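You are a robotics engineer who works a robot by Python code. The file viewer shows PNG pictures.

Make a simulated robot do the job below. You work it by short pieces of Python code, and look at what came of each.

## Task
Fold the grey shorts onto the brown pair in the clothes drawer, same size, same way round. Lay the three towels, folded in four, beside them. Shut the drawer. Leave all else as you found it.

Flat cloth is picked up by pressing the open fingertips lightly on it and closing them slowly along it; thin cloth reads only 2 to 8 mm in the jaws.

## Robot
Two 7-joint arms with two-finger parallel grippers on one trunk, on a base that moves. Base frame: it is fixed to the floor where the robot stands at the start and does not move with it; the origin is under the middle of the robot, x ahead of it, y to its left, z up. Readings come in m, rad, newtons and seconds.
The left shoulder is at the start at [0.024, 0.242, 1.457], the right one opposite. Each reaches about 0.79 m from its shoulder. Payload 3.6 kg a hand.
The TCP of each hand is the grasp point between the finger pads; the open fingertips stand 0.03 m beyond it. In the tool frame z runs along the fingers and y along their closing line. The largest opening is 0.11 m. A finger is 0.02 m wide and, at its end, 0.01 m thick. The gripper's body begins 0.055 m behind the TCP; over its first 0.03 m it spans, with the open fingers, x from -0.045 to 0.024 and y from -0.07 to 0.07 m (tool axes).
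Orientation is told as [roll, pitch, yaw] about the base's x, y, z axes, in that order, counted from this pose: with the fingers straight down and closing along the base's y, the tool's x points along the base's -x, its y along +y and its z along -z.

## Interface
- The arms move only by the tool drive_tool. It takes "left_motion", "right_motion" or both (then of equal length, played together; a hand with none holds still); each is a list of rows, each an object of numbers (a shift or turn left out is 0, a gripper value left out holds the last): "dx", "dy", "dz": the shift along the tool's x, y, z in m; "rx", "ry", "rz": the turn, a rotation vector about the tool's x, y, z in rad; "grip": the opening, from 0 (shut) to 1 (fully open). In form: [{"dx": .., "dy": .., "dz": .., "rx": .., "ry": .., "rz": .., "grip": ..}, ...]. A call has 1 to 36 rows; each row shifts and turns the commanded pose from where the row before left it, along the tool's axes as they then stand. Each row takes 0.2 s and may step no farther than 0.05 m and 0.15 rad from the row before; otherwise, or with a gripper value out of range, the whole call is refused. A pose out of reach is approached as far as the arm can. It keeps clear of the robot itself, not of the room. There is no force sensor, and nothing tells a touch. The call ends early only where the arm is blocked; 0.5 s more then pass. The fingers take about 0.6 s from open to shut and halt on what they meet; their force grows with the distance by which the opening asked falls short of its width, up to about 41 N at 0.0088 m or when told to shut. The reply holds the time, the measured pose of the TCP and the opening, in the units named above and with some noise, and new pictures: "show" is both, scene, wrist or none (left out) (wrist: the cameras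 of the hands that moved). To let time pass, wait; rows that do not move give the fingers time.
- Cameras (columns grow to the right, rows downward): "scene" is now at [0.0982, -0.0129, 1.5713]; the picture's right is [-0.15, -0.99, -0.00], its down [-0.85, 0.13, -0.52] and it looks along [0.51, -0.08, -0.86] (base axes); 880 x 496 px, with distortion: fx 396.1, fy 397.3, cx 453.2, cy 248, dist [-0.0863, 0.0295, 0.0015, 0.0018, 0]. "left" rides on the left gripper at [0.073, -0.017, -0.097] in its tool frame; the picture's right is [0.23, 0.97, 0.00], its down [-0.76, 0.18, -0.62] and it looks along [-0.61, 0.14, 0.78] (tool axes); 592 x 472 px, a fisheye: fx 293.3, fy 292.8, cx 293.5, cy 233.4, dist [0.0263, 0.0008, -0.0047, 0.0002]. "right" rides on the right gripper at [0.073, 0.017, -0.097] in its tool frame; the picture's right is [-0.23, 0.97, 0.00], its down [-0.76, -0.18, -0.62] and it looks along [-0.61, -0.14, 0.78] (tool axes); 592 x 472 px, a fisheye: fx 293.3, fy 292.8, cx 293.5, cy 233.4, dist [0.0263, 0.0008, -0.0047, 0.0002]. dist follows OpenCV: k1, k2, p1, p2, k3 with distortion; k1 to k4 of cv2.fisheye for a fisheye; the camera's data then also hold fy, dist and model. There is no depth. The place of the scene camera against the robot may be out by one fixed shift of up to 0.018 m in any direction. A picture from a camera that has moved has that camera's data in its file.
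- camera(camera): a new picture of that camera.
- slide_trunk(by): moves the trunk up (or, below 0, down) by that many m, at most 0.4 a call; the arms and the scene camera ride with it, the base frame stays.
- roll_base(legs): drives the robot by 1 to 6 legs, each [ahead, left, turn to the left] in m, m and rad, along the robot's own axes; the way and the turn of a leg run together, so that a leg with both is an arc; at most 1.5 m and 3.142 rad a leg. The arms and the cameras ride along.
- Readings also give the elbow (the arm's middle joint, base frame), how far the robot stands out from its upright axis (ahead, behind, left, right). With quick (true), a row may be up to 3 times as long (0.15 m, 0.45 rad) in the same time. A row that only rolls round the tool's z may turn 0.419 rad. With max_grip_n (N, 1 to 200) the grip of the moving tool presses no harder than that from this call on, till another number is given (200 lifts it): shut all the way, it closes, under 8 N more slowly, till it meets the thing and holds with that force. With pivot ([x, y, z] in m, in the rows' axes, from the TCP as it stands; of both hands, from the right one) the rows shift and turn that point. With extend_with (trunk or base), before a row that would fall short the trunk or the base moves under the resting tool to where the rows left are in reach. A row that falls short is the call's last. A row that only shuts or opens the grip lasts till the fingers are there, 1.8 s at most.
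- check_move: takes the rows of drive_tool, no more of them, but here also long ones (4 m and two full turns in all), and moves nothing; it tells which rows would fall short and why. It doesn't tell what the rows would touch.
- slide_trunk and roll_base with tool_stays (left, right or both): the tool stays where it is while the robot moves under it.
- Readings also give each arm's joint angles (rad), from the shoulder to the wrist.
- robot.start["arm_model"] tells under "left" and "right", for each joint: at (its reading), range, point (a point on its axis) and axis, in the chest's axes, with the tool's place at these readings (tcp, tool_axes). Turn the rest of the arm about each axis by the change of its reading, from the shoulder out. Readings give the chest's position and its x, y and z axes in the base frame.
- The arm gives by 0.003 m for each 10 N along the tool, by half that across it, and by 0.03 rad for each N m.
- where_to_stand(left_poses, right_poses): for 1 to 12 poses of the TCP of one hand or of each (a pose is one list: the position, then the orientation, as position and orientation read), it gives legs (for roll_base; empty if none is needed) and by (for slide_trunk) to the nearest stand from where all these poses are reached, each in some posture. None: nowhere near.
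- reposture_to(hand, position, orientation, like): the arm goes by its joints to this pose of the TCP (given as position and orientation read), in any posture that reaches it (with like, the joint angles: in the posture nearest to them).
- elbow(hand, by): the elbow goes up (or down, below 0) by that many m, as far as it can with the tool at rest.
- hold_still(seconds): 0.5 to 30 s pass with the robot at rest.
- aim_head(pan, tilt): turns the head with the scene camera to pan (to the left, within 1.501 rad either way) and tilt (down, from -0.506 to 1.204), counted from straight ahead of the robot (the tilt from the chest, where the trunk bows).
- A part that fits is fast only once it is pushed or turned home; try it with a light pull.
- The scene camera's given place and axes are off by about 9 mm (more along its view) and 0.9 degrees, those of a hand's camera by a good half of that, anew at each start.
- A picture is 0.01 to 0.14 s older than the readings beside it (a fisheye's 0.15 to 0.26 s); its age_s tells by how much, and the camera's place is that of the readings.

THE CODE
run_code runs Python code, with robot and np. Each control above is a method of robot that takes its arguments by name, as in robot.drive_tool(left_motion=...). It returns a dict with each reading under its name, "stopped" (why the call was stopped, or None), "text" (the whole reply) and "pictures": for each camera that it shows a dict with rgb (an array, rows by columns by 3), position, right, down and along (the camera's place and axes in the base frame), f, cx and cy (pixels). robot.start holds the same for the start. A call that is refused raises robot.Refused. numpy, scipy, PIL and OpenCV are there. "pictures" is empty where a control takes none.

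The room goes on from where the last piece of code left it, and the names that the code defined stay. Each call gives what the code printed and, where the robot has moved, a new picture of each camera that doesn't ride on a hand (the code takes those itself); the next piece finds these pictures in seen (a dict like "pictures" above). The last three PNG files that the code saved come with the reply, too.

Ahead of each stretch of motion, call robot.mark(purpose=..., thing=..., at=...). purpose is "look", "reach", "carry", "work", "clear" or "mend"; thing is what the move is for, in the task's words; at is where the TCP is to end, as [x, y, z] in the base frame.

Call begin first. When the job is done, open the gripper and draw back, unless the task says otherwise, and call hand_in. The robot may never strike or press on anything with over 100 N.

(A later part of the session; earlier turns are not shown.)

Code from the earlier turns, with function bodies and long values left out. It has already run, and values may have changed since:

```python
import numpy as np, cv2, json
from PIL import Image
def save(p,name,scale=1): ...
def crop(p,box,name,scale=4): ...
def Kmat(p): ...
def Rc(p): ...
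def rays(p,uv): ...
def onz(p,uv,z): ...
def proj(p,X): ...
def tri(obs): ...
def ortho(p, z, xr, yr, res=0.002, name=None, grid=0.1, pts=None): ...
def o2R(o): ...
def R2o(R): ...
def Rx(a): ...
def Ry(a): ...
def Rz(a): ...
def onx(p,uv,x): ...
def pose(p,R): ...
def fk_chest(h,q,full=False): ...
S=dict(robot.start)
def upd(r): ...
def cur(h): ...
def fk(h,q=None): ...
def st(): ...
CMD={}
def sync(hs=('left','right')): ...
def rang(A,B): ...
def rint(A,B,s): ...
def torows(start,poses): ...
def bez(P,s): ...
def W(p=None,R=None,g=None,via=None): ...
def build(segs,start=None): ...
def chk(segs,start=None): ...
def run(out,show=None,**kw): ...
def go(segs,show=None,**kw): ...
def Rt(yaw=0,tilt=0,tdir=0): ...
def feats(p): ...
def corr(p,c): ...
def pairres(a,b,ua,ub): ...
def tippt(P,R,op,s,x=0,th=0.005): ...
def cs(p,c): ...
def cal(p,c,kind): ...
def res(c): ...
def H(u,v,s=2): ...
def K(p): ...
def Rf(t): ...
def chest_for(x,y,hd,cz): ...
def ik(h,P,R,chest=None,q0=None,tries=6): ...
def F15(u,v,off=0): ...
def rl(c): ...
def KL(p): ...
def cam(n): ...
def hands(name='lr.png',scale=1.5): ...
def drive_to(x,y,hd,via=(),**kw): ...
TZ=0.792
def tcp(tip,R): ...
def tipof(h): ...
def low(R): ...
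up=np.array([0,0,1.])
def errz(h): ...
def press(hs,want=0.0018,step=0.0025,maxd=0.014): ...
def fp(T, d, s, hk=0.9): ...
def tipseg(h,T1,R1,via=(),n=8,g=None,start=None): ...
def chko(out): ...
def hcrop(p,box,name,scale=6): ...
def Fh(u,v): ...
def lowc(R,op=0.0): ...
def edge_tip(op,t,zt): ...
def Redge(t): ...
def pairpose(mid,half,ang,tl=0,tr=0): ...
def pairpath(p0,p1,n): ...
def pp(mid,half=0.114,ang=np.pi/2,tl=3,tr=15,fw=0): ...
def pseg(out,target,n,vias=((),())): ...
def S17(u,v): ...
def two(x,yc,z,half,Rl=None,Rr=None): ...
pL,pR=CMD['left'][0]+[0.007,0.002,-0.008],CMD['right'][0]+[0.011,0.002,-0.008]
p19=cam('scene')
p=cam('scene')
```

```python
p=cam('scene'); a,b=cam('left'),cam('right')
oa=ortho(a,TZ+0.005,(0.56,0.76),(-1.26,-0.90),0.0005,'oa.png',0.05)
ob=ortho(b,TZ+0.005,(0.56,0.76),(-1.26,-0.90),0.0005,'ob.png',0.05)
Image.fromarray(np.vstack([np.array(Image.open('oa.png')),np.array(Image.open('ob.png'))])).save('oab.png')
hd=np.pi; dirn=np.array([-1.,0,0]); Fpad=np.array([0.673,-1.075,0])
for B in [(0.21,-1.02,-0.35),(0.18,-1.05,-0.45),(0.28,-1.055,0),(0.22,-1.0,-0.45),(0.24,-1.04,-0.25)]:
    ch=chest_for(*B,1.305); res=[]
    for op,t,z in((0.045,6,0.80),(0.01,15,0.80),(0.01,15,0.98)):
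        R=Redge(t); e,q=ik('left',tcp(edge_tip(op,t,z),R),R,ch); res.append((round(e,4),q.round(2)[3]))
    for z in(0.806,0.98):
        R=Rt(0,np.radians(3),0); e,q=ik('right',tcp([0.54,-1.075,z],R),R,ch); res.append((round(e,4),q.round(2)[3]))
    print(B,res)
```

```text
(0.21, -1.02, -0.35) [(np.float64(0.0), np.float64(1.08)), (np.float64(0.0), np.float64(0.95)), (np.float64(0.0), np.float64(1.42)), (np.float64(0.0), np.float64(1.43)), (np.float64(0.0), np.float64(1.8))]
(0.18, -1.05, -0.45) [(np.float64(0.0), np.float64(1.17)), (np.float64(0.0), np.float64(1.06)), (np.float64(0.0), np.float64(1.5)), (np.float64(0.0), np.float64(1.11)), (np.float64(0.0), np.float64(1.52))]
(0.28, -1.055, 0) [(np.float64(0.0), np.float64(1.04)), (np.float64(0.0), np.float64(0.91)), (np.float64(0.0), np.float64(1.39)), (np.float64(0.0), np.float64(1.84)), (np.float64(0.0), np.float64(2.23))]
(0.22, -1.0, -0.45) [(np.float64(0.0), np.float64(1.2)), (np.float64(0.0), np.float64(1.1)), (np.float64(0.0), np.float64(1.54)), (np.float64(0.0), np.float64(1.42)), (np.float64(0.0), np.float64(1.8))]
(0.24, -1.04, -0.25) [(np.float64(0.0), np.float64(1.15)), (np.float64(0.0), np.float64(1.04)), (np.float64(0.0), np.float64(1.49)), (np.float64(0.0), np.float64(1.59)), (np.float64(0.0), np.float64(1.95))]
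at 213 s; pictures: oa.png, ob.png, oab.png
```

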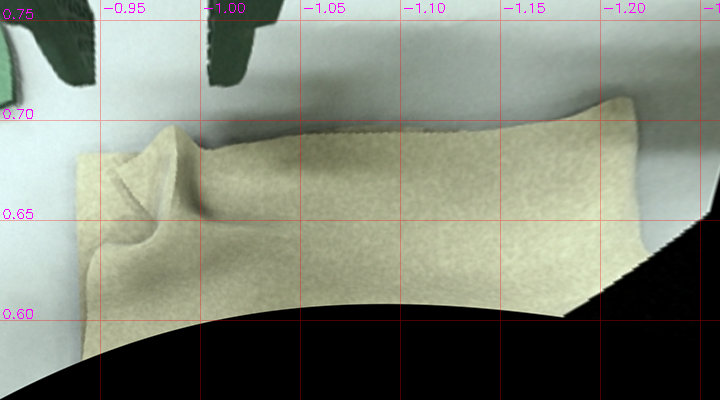

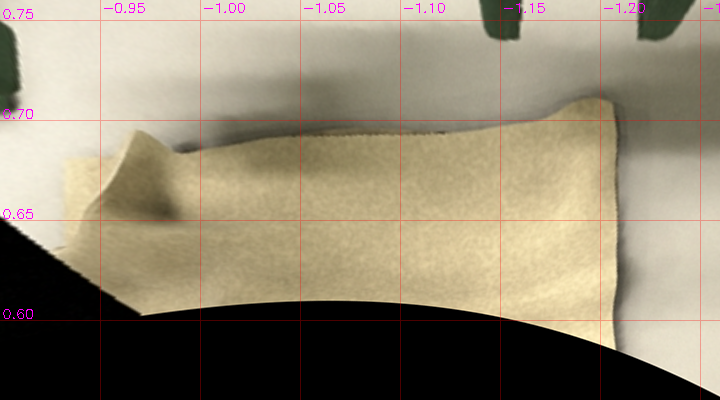

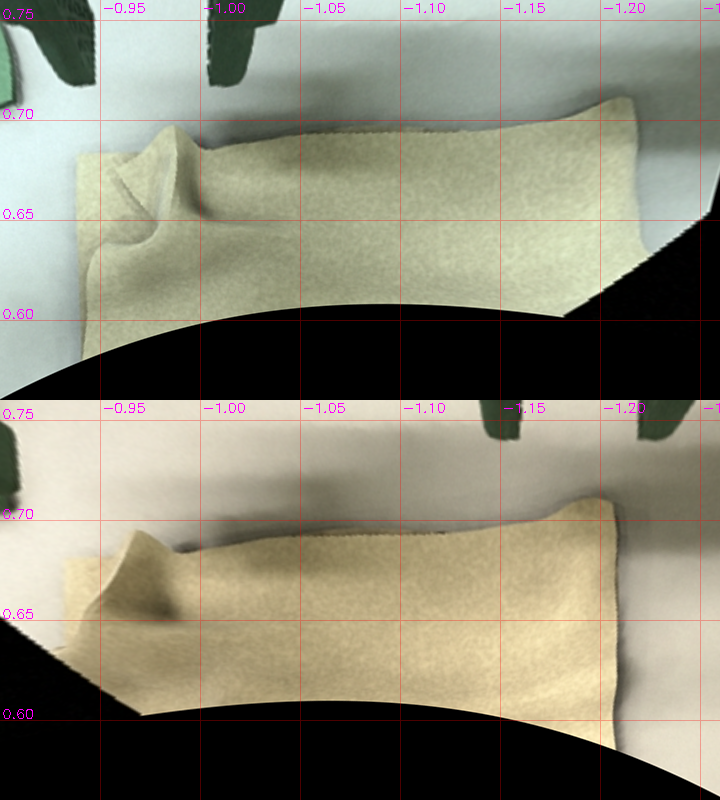

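```python
robot.mark(purpose='reach',thing='cream towel, middle of the strip',at=[0.69,-1.075,0.835])
drive_to(0.23,-1.04,-0.25)
op=0.042; YM=-1.075
Fpad=np.array([0.673,YM,0])
RL=Redge(6); TL=edge_tip(op,6,0.802+0.028)
RR=Rt(0,np.radians(4),0); TR=np.array([0.543,YM,0.835])
out=dict(left=tipseg('left',TL,RL,via=[tipof('left')+[0,0,0.01],TL+up*0.05],n=11,g=op/0.11),
         right=tipseg('right',TR,RR,via=[np.array([0.54,-1.25,0.89]),TR+up*0.04],n=11,g=0.04/0.11))
if chko(out):
    run(out); a,b=hands(); st()
```

```text
[] base [0.234, -1.0377, -0.247]
chk n=11: every row is in reach
left at [ 0.6967 -1.0745  0.8635] err [-0.0004  0.0005  0.0004] ang 0.004 open 0.0425
right at [ 0.5412 -1.0753  0.8656] err [ 0.0003 -0.0003  0.0007] ang 0.007 open 0.0403
left [ 0.6967 -1.0745  0.8635] [-0.108 -0.002 -1.569] open 0.0425 q [ 1.    0.25 -1.38  1.19  1.61 -1.69  0.1 ] elb [ 0.59 -0.83  1.13]
right [ 0.5412 -1.0753  0.8656] [-0.002 -0.07   0.007] open 0.0403 q [ 0.76  0.12 -1.46  1.64  1.26 -1.93  1.83] elb [ 0.41 -1.34  1.07]
t 218.0 base [0.2339, -1.0377, -0.246] chest [0.2523, -1.043, 1.3055] [0.9682, -0.2421, -0.0626] out [0.54, 0.32, 0.36, 0.31] trunk [-0.419, 0.344]
at 218 s; pictures: scene, lr.png
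```

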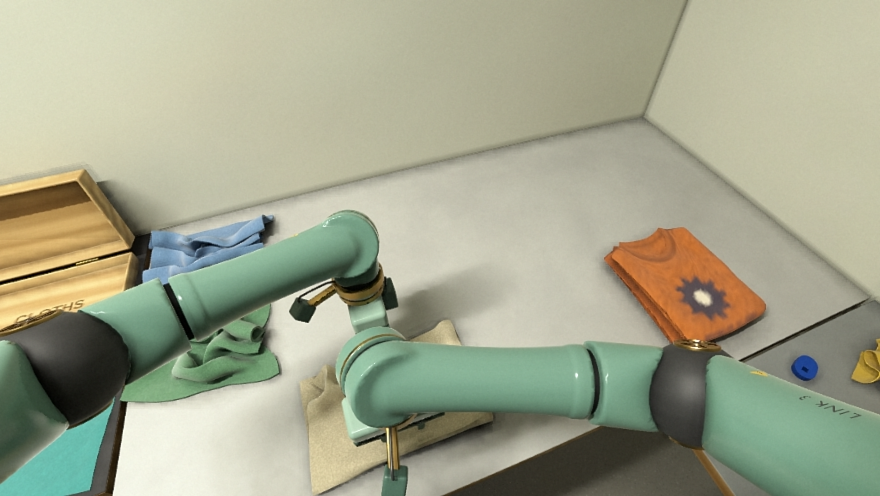

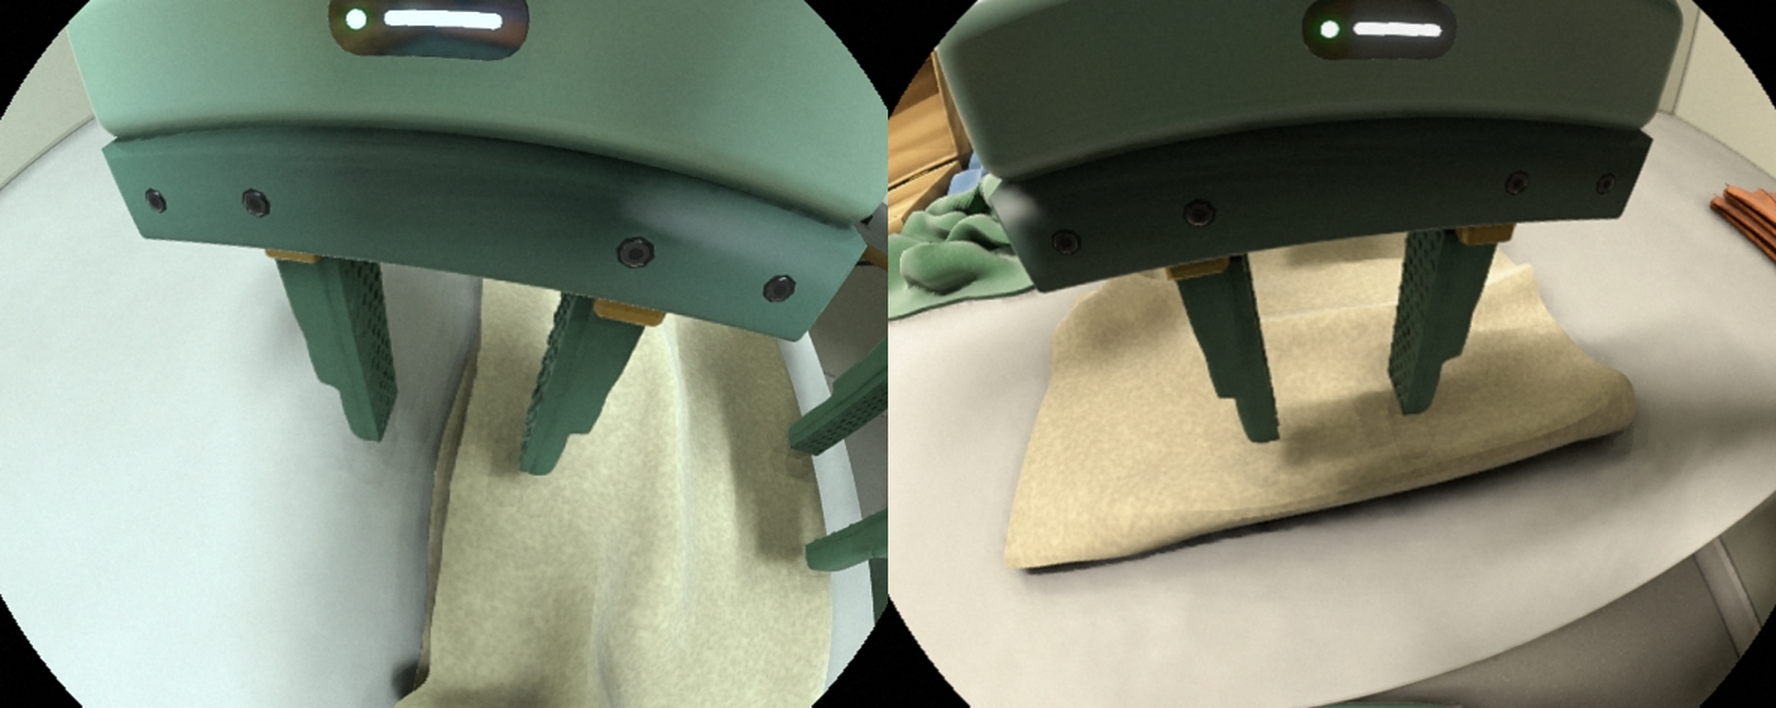

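```python
oa=ortho(a,TZ+0.004,(0.60,0.76),(-1.16,-0.96),0.0004,'oa.png',0.02,pts=[(0.673,YM),(0.715,YM)])
ob=ortho(b,TZ+0.008,(0.47,0.63),(-1.24,-0.90),0.0004,'ob.png',0.02,pts=[(0.543,YM+0.02),(0.543,YM-0.02)])
Image.fromarray(np.hstack([np.array(Image.open('oa.png')),np.array(Image.open('ob.png'))])).save('oab.png')
import os; os.remove('oa.png'); os.remove('ob.png')
```

```text
at 218 s; pictures: oab.png
```

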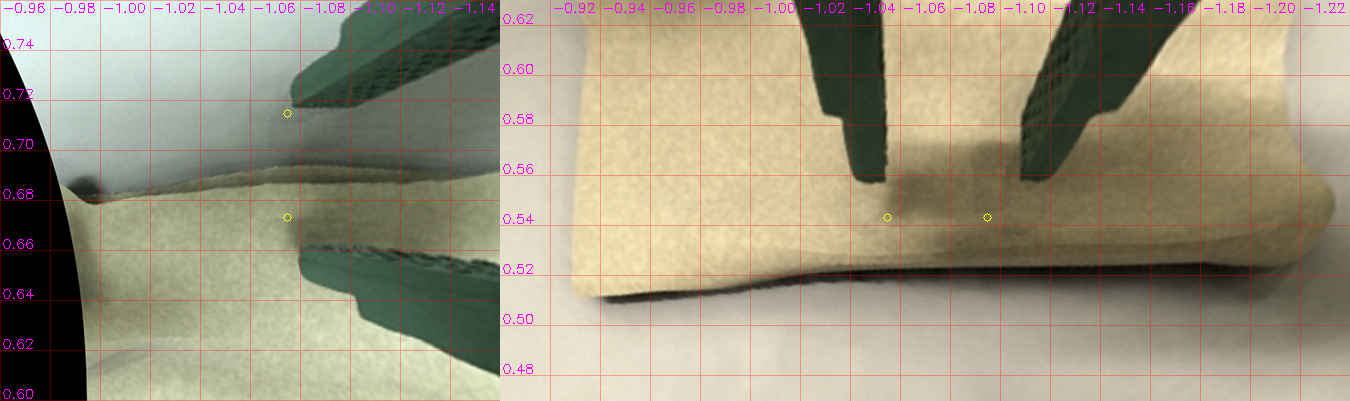

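```python
Fpad=np.array([0.670,YM,0])
robot.mark(purpose='reach',thing='cream towel, middle of the strip',at=[0.693,YM,0.832])
TL=edge_tip(op,6,0.8025); TR=np.array([0.541,YM,0.8045])
out=dict(left=tipseg('left',TL,RL,n=3),right=tipseg('right',TR,RR,n=3))
run(out)
press(['left','right'],want=0.0013)
a,b=hands()
print(CMD['left'][0],CMD['right'][0])
```

```text
left at [ 0.6937 -1.0741  0.8368] err [-0.0004  0.0009  0.0012] ang 0.004 open 0.0425
right at [ 0.5392 -1.0743  0.838 ] err [0.0003 0.0007 0.0036] ang 0.009 open 0.04
left at [ 0.6939 -1.074   0.8363] err [-0.0002  0.001   0.0017] ang 0.006 open 0.0425
contact {'left': (np.float64(0.0017), np.float64(0.8065)), 'right': (np.float64(0.0036), np.float64(0.8074))}
[ 0.6941 -1.075   0.8346] [ 0.5389 -1.075   0.8344]
at 219 s; pictures: scene, lr.png
```

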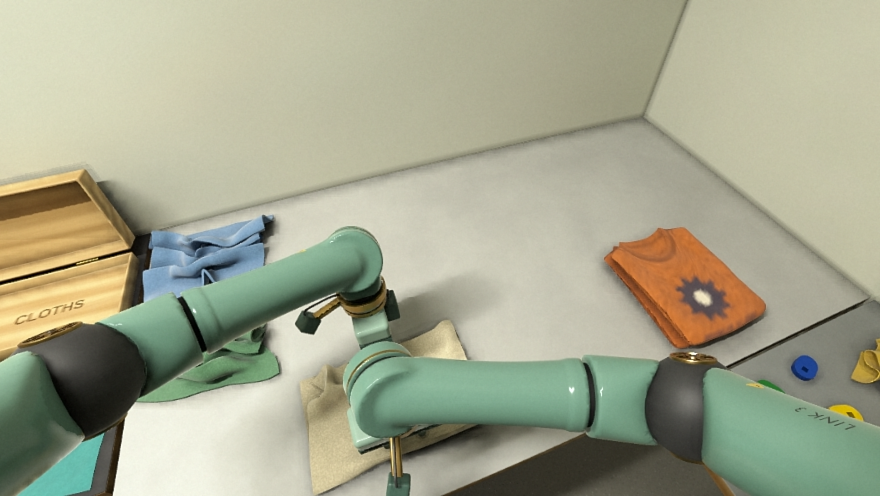

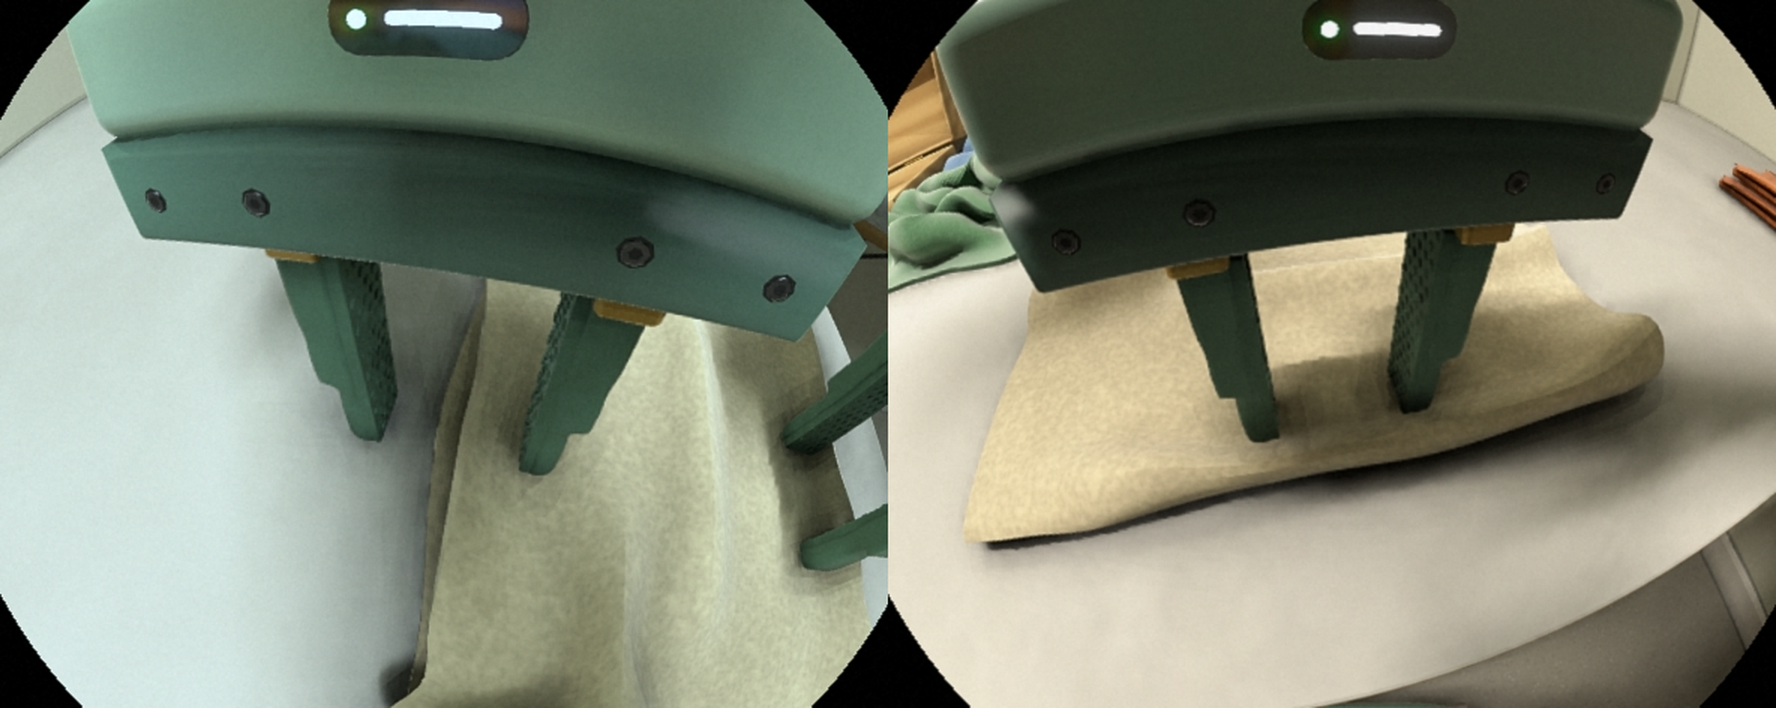

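```python
def pinch_pair(op0,zt,opR,riseR=0.0015,n=7,opend=0.0105):
    L=[];Rr=[]
    pR,QR=CMD['right']
    for i in range(1,n+1):
        o=op0+(opend-op0)*i/n; t=min(15,np.degrees(np.arcsin((op0+0.01)*np.sin(np.radians(6))/(o+0.01))))
        R=Redge(t); L.append((tcp(edge_tip(o,t,zt),R),R,o/0.11))
        Rr.append((pR+up*riseR,QR,(opR+(0.008-opR)*i/n)/0.11))
    for k in range(3):
        L.append((L[n-1][0],L[n-1][1],0.0)); Rr.append((Rr[n-1][0],QR,0.0))
    return dict(left=L,right=Rr)
robot.mark(purpose='work',thing='cream towel, second fold',at=[0.68,YM,0.875])
out=pinch_pair(op,0.8015,0.04)
run(out)
a,b=hands('lr0.png')
if S['left_opening']>0.002 and S['right_opening']>0.001:
    go([dict(left=W(CMD['left'][0]+up*0.04),right=W(CMD['right'][0]+up*0.04),n=3)])
    a,b=hands()
```

```text
left at [ 0.6827 -1.0746  0.8383] err [-0.0003  0.0004  0.0039] ang 0.008 open 0.0067
right at [ 0.5381 -1.0753  0.8377] err [-0.0008 -0.0003  0.0018] ang 0.006 open 0.0044
left at [ 0.6824 -1.0744  0.8752] err [-0.0006  0.0006  0.0008] ang 0.006 open 0.0037
right at [ 0.538  -1.0756  0.8765] err [-0.0009 -0.0006  0.0006] ang 0.005 open 0.0044
at 223 s; pictures: scene, lr0.png, lr.png
```

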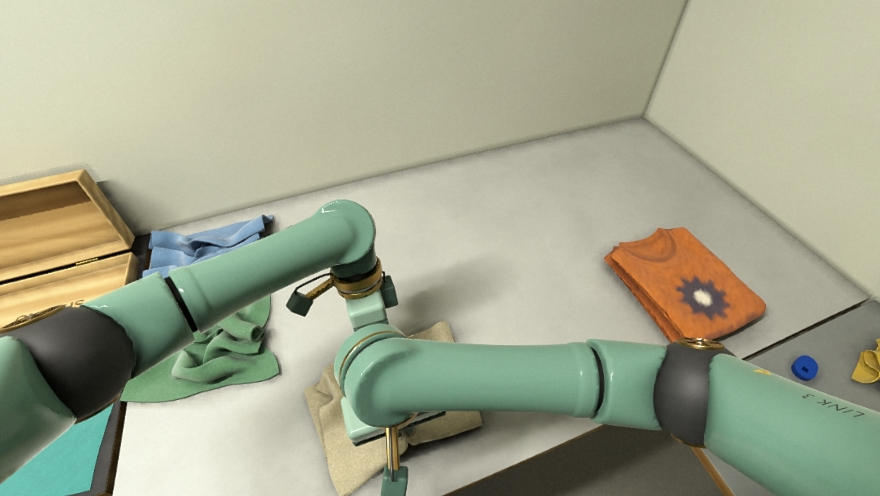

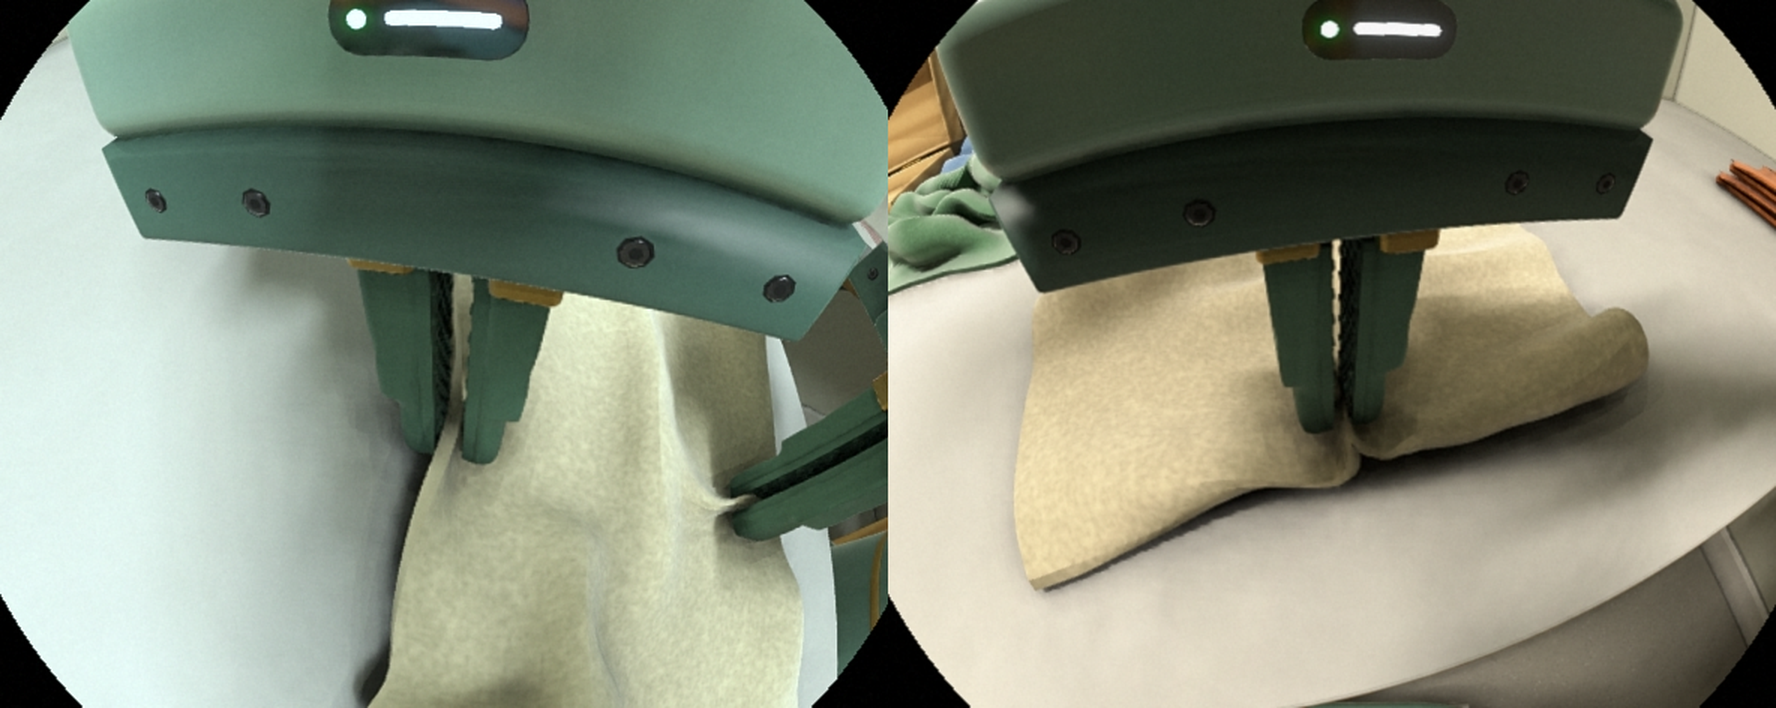

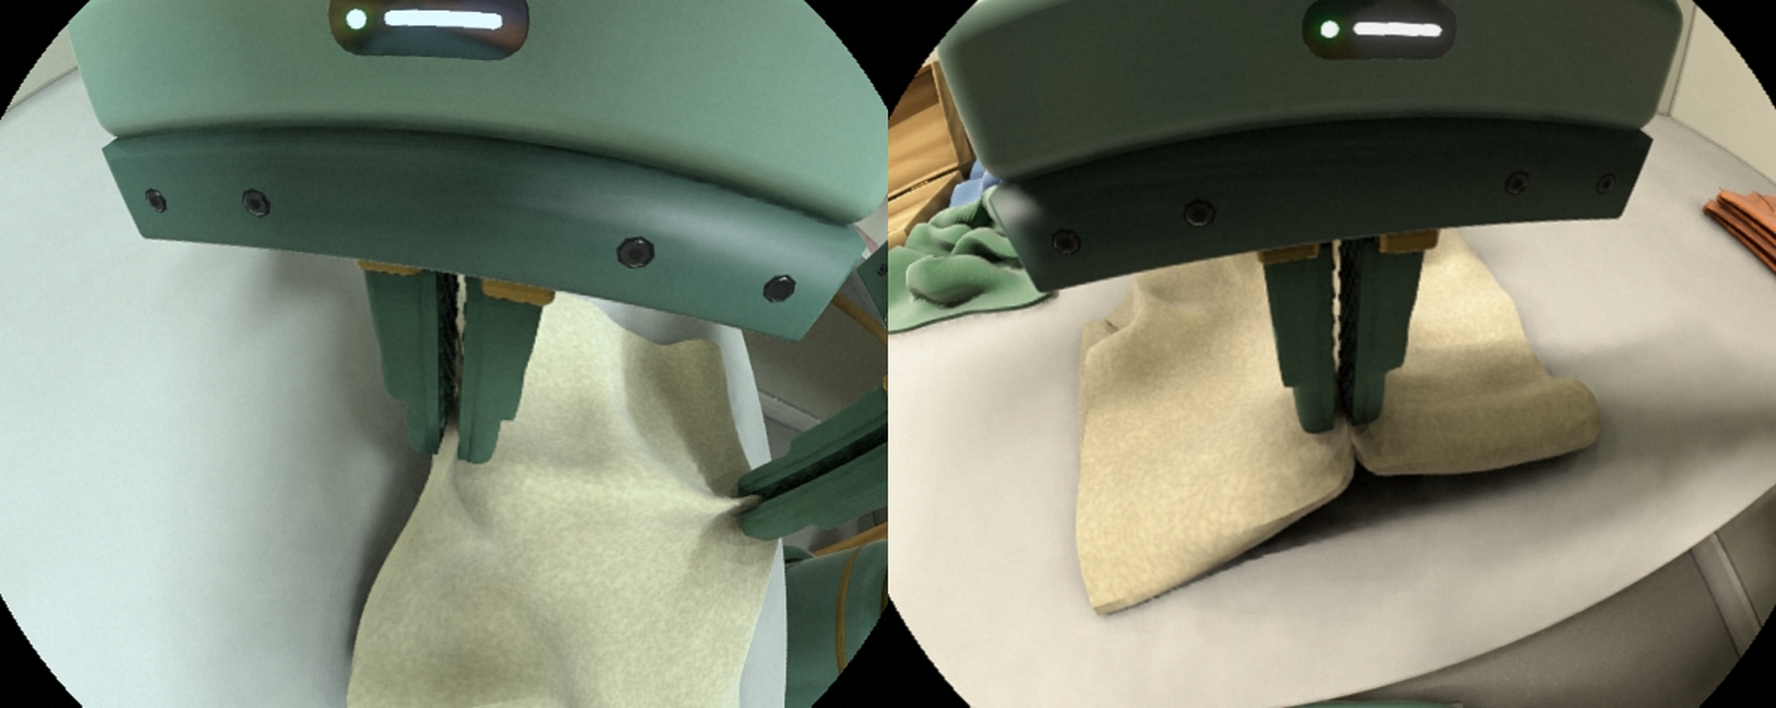

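```python
im=a['rgb'][::-1,::-1].astype(float)
c=(255*(im[230:472,190:400]/255)**0.6).astype(np.uint8)
im2=b['rgb'][::-1,::-1].astype(float); c2=(255*(im2[200:442,200:410]/255)**0.6).astype(np.uint8)
Image.fromarray(np.hstack([c,c2])).resize((1680,968),Image.LANCZOS).save('z.png'); print(a['position'])
```

```text
[ 0.6908 -1.0046  0.9649]
at 223 s; pictures: z.png
```

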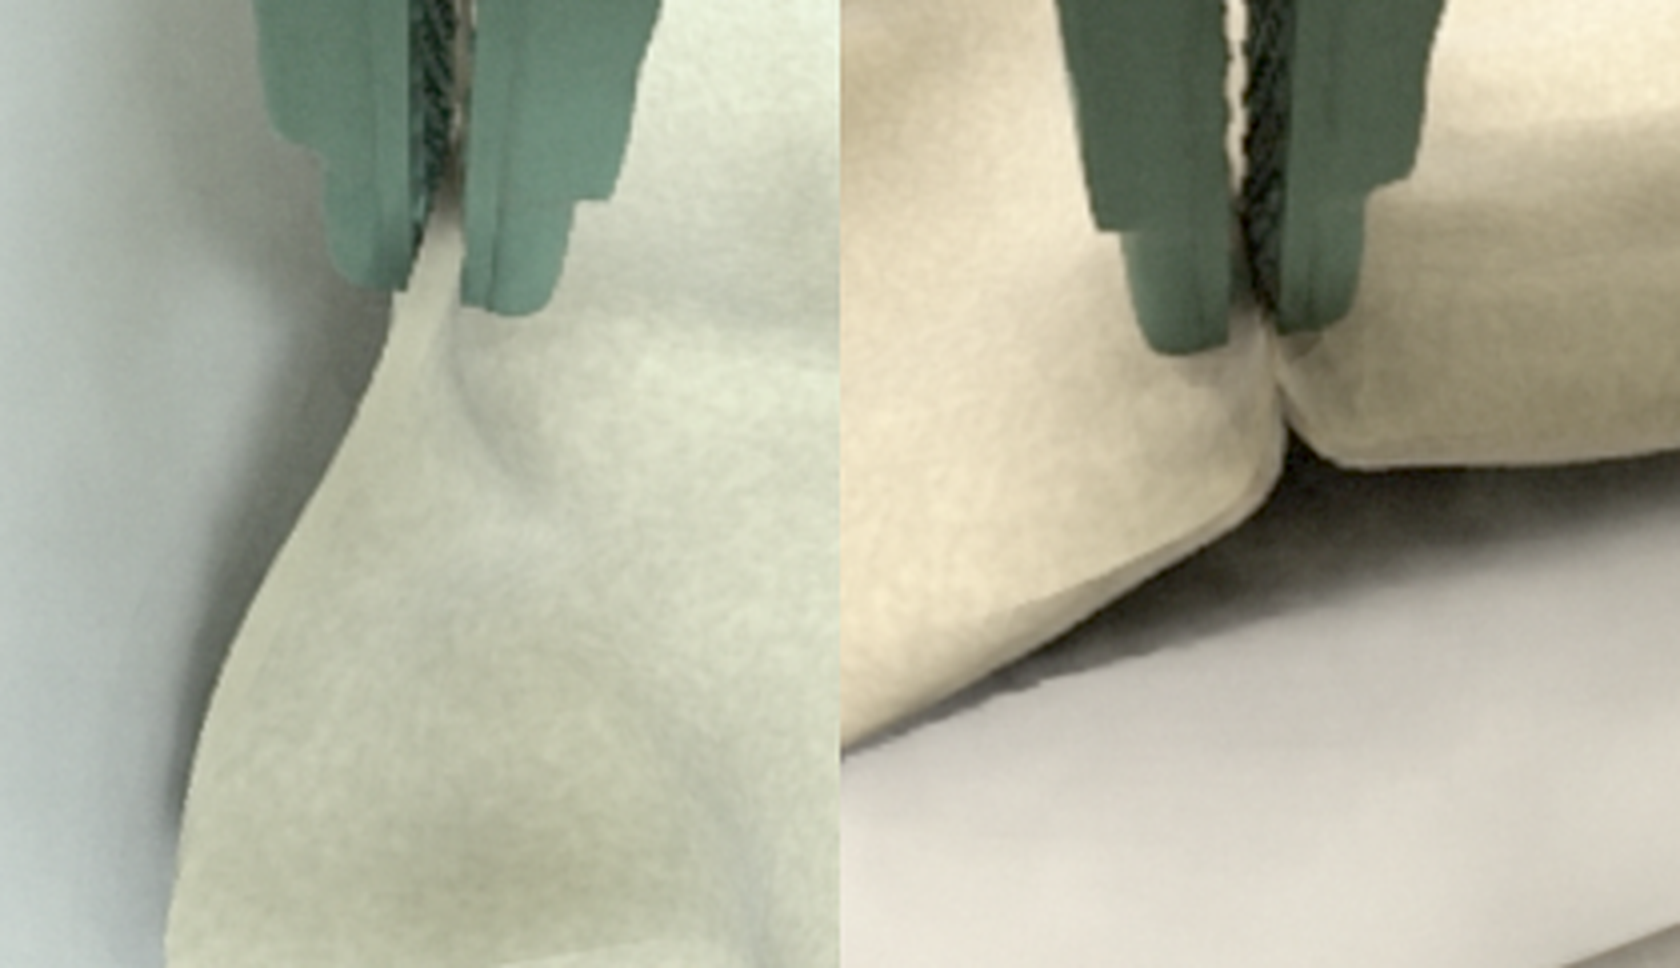

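```python
robot.mark(purpose='work',thing='cream towel, second fold',at=[0.69,YM,0.90])
TL=CMD['left'][0]+0.03*CMD['left'][1][:,2]; TR=CMD['right'][0]+0.03*CMD['right'][1][:,2]
out=dict(left=tipseg('left',TL+[0.003,0,0.03],Redge(30),n=3),right=tipseg('right',TR+[0,0,0.03],RR,n=3))
if chko(out):
    run(out); a,b=hands(); print(a['position'])
```

```text
chk n=3: every row is in reach
left at [ 0.693  -1.0749  0.9009] err [-0.0003  0.0001 -0.0005] ang 0.004 open 0.0037
right at [ 0.5383 -1.0755  0.9061] err [-0.0006 -0.0005  0.0002] ang 0.005 open 0.0044
[ 0.7251 -1.0055  0.9854]
at 225 s; pictures: scene, lr.png
```

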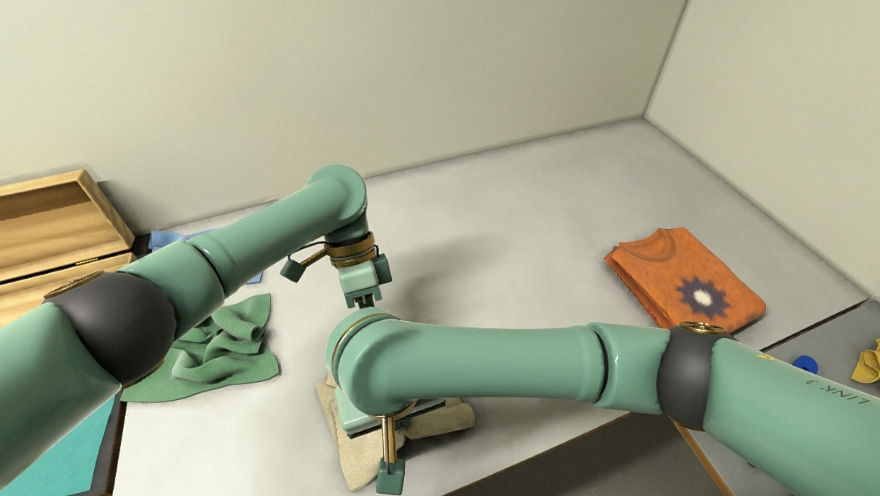

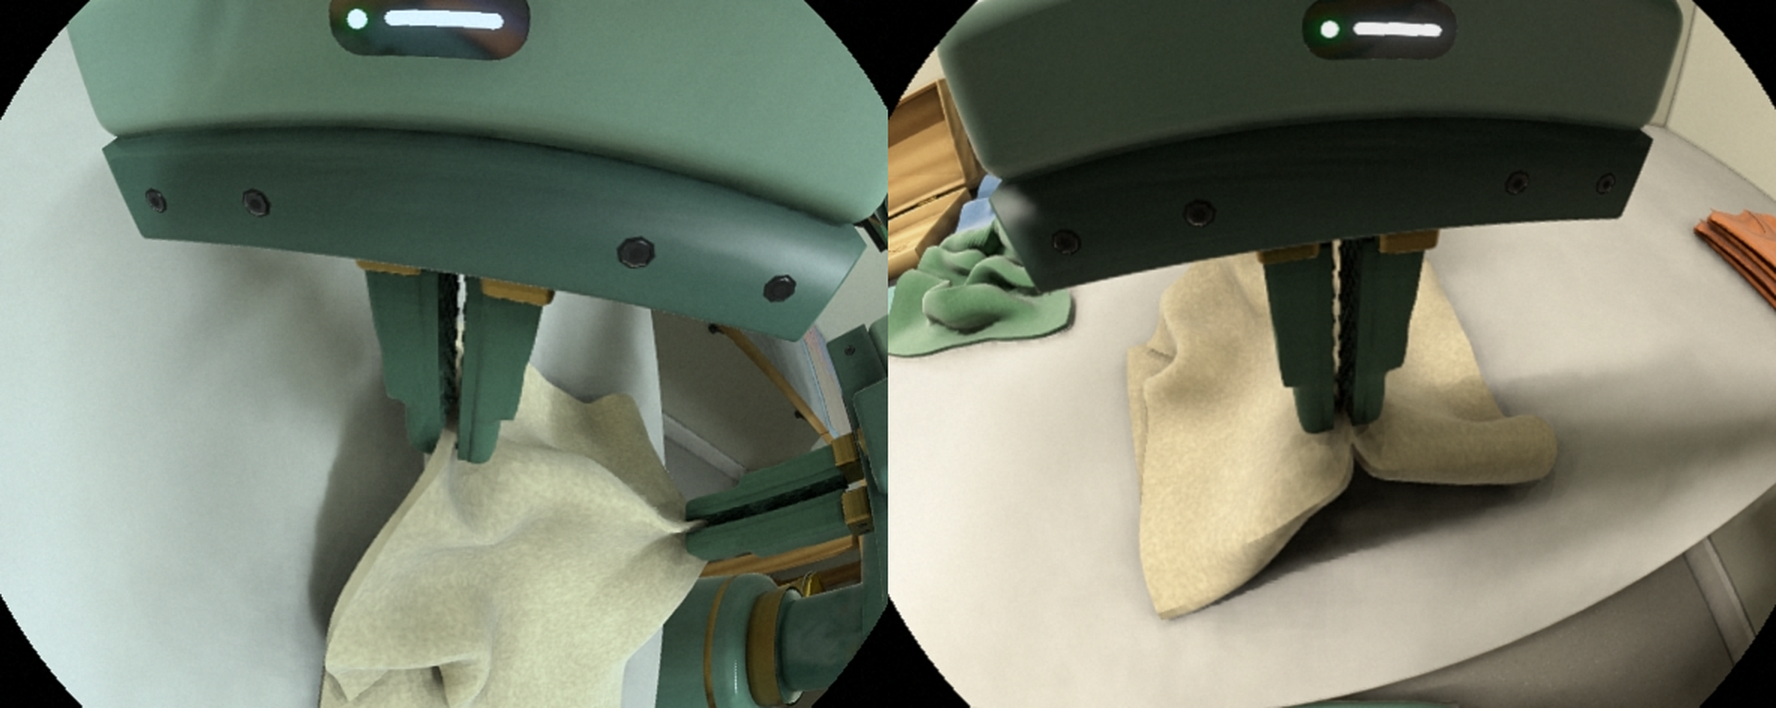

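```python
im=a['rgb'][::-1,::-1].astype(float)
c=np.clip(255*((im[250:472,180:350]-40).clip(0)/190)**0.8,0,255).astype(np.uint8)
Image.fromarray(c).resize((850,1110),Image.BICUBIC).save('z.png')
for uv in [(420,460),(380,520),(345,585),(325,640)]:
    print(uv,onz(a,F15(*uv),TZ+0.002))
```

```text
(420, 460) [[ 0.6522 -1.0945  0.794 ]]
(380, 520) [[ 0.6631 -1.0578  0.794 ]]
(345, 585) [[ 0.6696 -1.0239  0.794 ]]
(325, 640) [[ 0.6709 -0.9981  0.794 ]]
at 225 s; pictures: z.png
```

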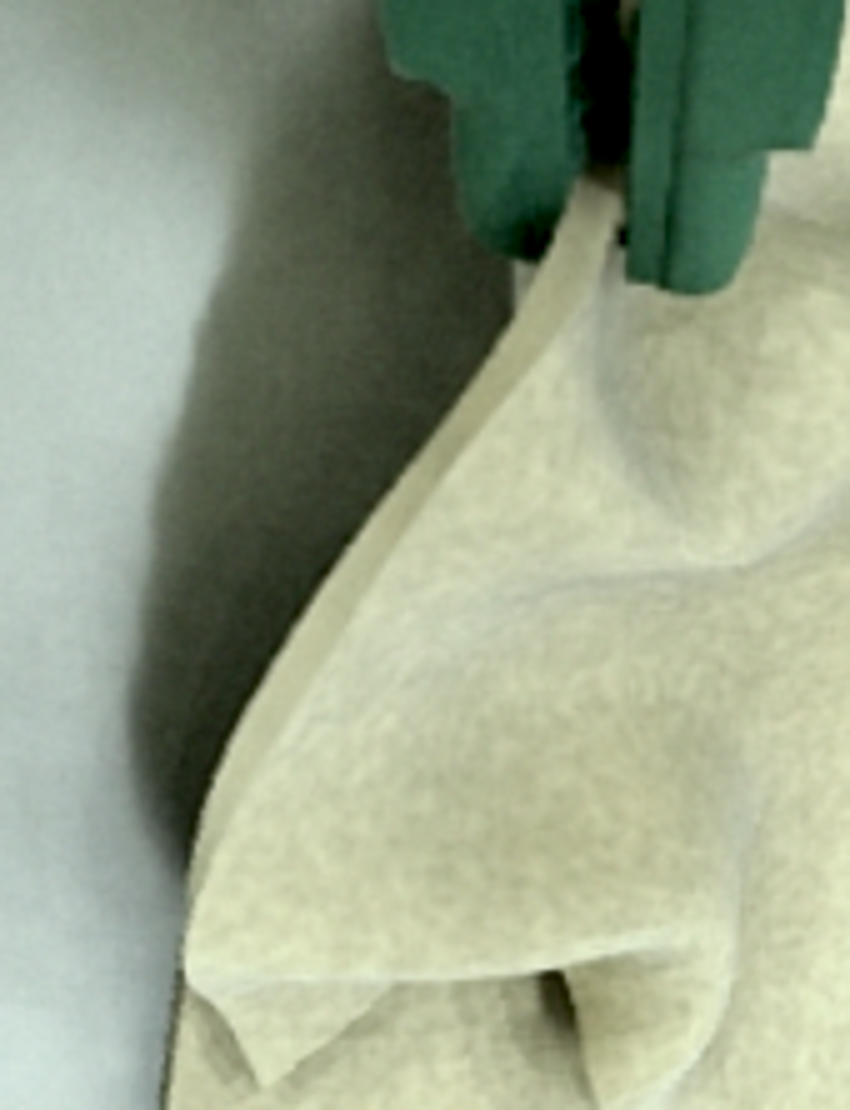

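```python
def tp(mid,half=0.069,ang=np.pi/2,tl=15,tr=4,fw=0,dz=0):
    d=np.array([np.cos(ang),np.sin(ang),0]); mid=np.array(mid,float); Q=Rz(ang-np.pi/2)@Ry(-np.radians(fw))@Rz(np.pi/2-ang)
    Rl=Q@Rt(ang-np.pi/2,np.radians(tl),ang+np.pi); Rr=Q@Rt(ang,np.radians(tr),ang)
    return (mid+half*d+up*dz,Rl),(mid-half*d-up*dz,Rr)
def tpath(keys,ns,out=None):
    """keys: list of (x,y,z,half,ang,tl,tr,fw,dz); linear between keys"""
    out=out or dict(left=[],right=[])
    for k0,k1,n in zip(keys[:-1],keys[1:],ns):
        for i in range(1,n+1):
            v=np.array(k0,float)+(np.array(k1,float)-np.array(k0,float))*i/n
            for h,(T,R) in zip(('left','right'),tp(v[:3],*v[3:])): out[h].append((tcp(T,R),R,None))
    return out
def ctip(h): return CMD[h][0]+0.03*CMD[h][1][:,2]
m=(ctip('left')+ctip('right'))/2; hf=np.linalg.norm((ctip('left')-ctip('right'))[:2])/2; print(m,hf)
bx,by,bh=S['robot x, y, heading']
E=np.array([bx,by])+0.45*np.array([np.cos(bh),np.sin(bh)])
keys=[(m[0],m[1],m[2],hf,0,30,4,0,0),(m[0],m[1],0.945,0.069,0,18,4,0,0),(m[0]+0.003,m[1]-0.004,0.985,0.069,0.12,15,4,0,0),(E[0],E[1],1.02,0.069,np.pi/2+bh,15,4,0,0)]
out=tpath(keys,[4,2,11])
robot.mark(purpose='work',thing='cream towel, second fold',at=[E[0],E[1],1.05])
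if chko(out):
    run(out); a,b=hands()
```

```text
[ 0.6096 -1.075   0.8757] 0.06862499999999999
chk n=17: every row is in reach
left at [ 0.6883 -1.0731  1.0488] err [-0.0007 -0.0003 -0.0002] ang 0.004 open 0.0026
right at [ 0.6528 -1.217   1.0499] err [-0.0002 -0.0008 -0.    ] ang 0.005 open 0.0041
at 229 s; pictures: scene, lr.png
```

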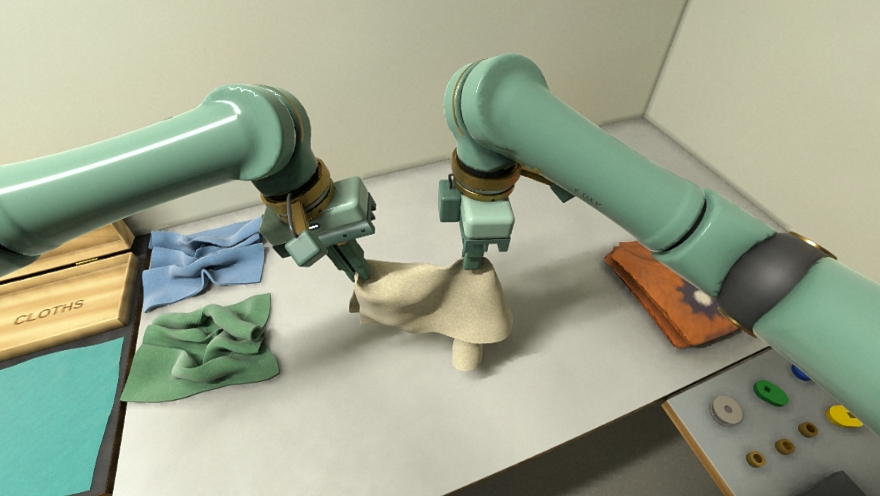

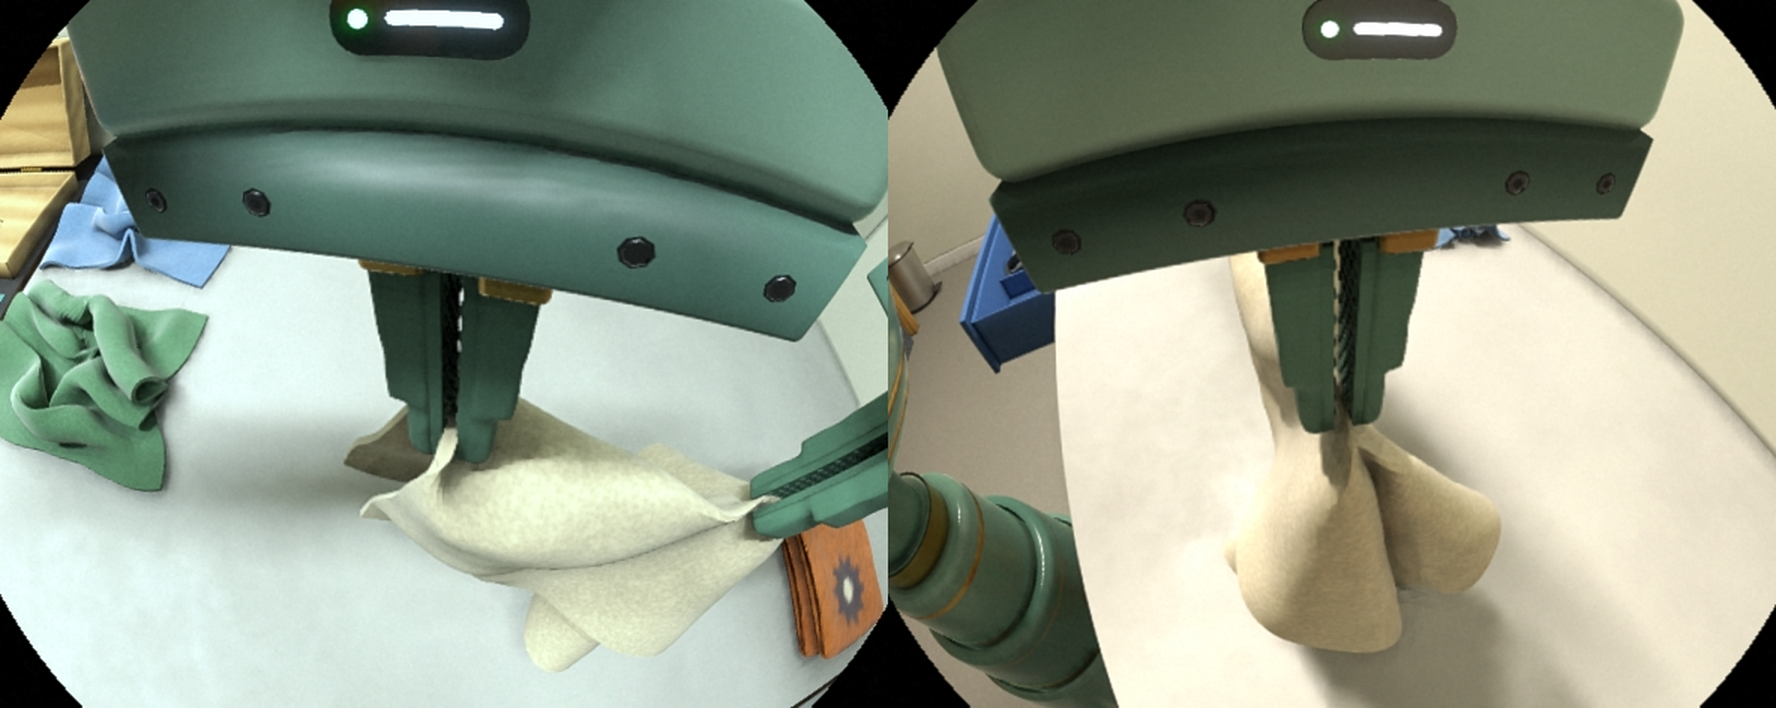

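```python
p=cam('scene'); crop(p,(320,220,540,400),'z.png',5)
a,b=hands()
```

```text
at 231 s; pictures: z.png, lr.png
```

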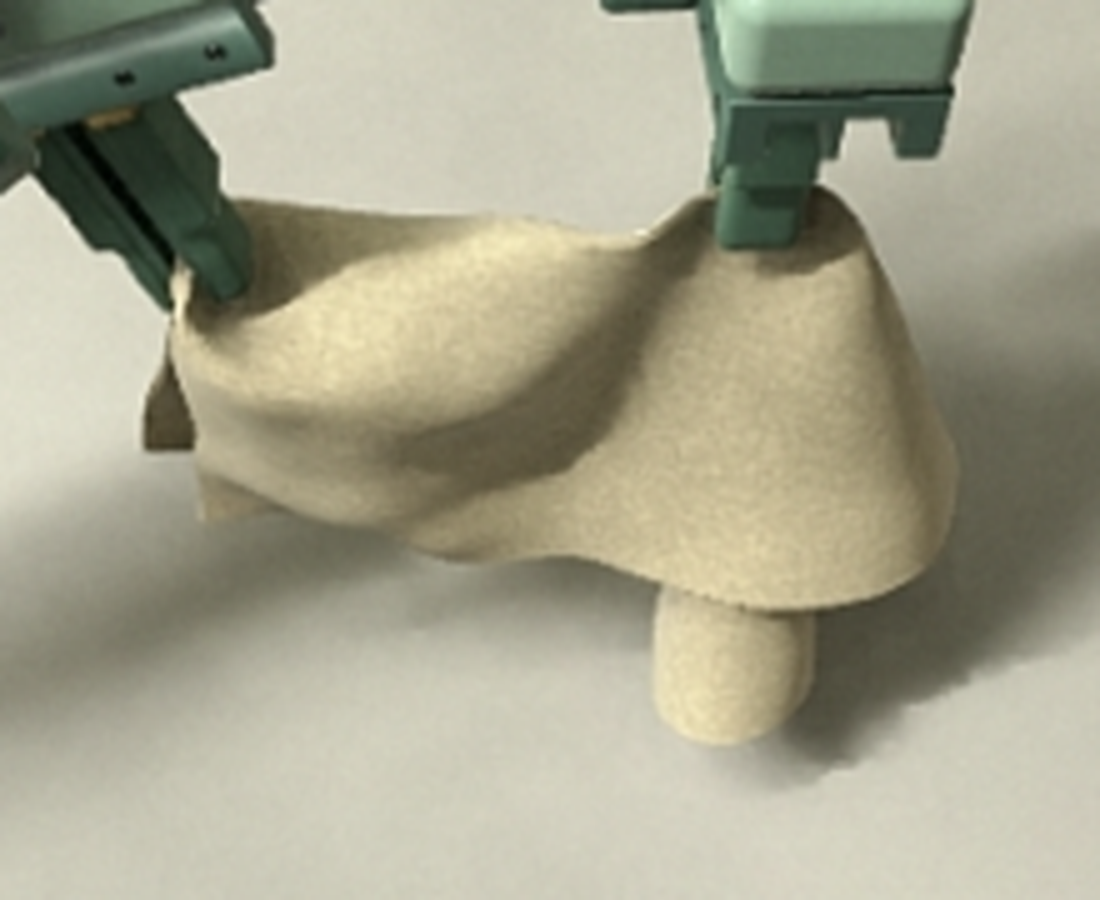

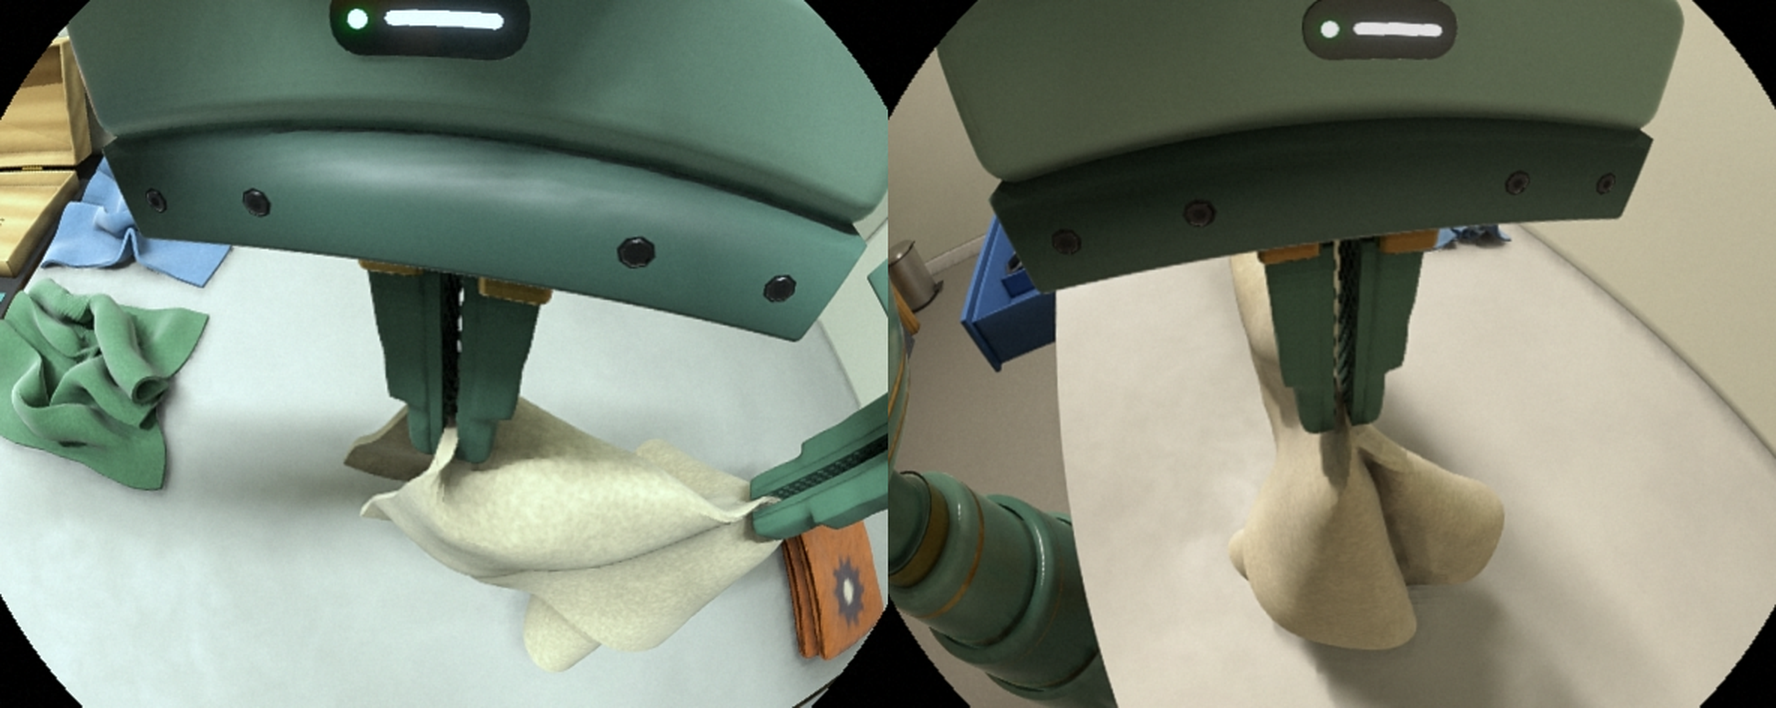

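```python
robot.mark(purpose='mend',thing='cream towel, hang it out straight',at=[0.80,-1.12,1.22])
RL=Rt(-np.pi/2,np.radians(20),0)
pR,QR=CMD['right']
out=dict(left=[(CMD['left'][0],CMD['left'][1],None)]*2,right=[(pR,QR,0.042/0.11),(pR,QR,None)])
out['left']+=tipseg('left',np.array([0.80,-1.12,1.19]),RL,via=[np.array([0.68,-1.09,1.14])],n=13)
out['right']+=tipseg('right',np.array([0.56,-1.36,0.98]),Rt(np.radians(35),np.radians(20),np.radians(35)),via=[np.array([0.63,-1.32,1.05])],n=13)
if chko(out):
    run(out); robot.hold_still(seconds=0.5); a,b=hands(); p=cam('scene'); save(p,'s.png',1.5)
```

```text
chk n=15: every row is in reach
left at [ 0.7892 -1.1219  1.2186] err [-0.0005 -0.0019  0.0004] ang 0.008 open 0.0026
right at [ 0.5526 -1.3668  1.0082] err [ 0.001  -0.0009  0.    ] ang 0.006 open 0.0422
at 237 s; pictures: scene, lr.png, s.png
```

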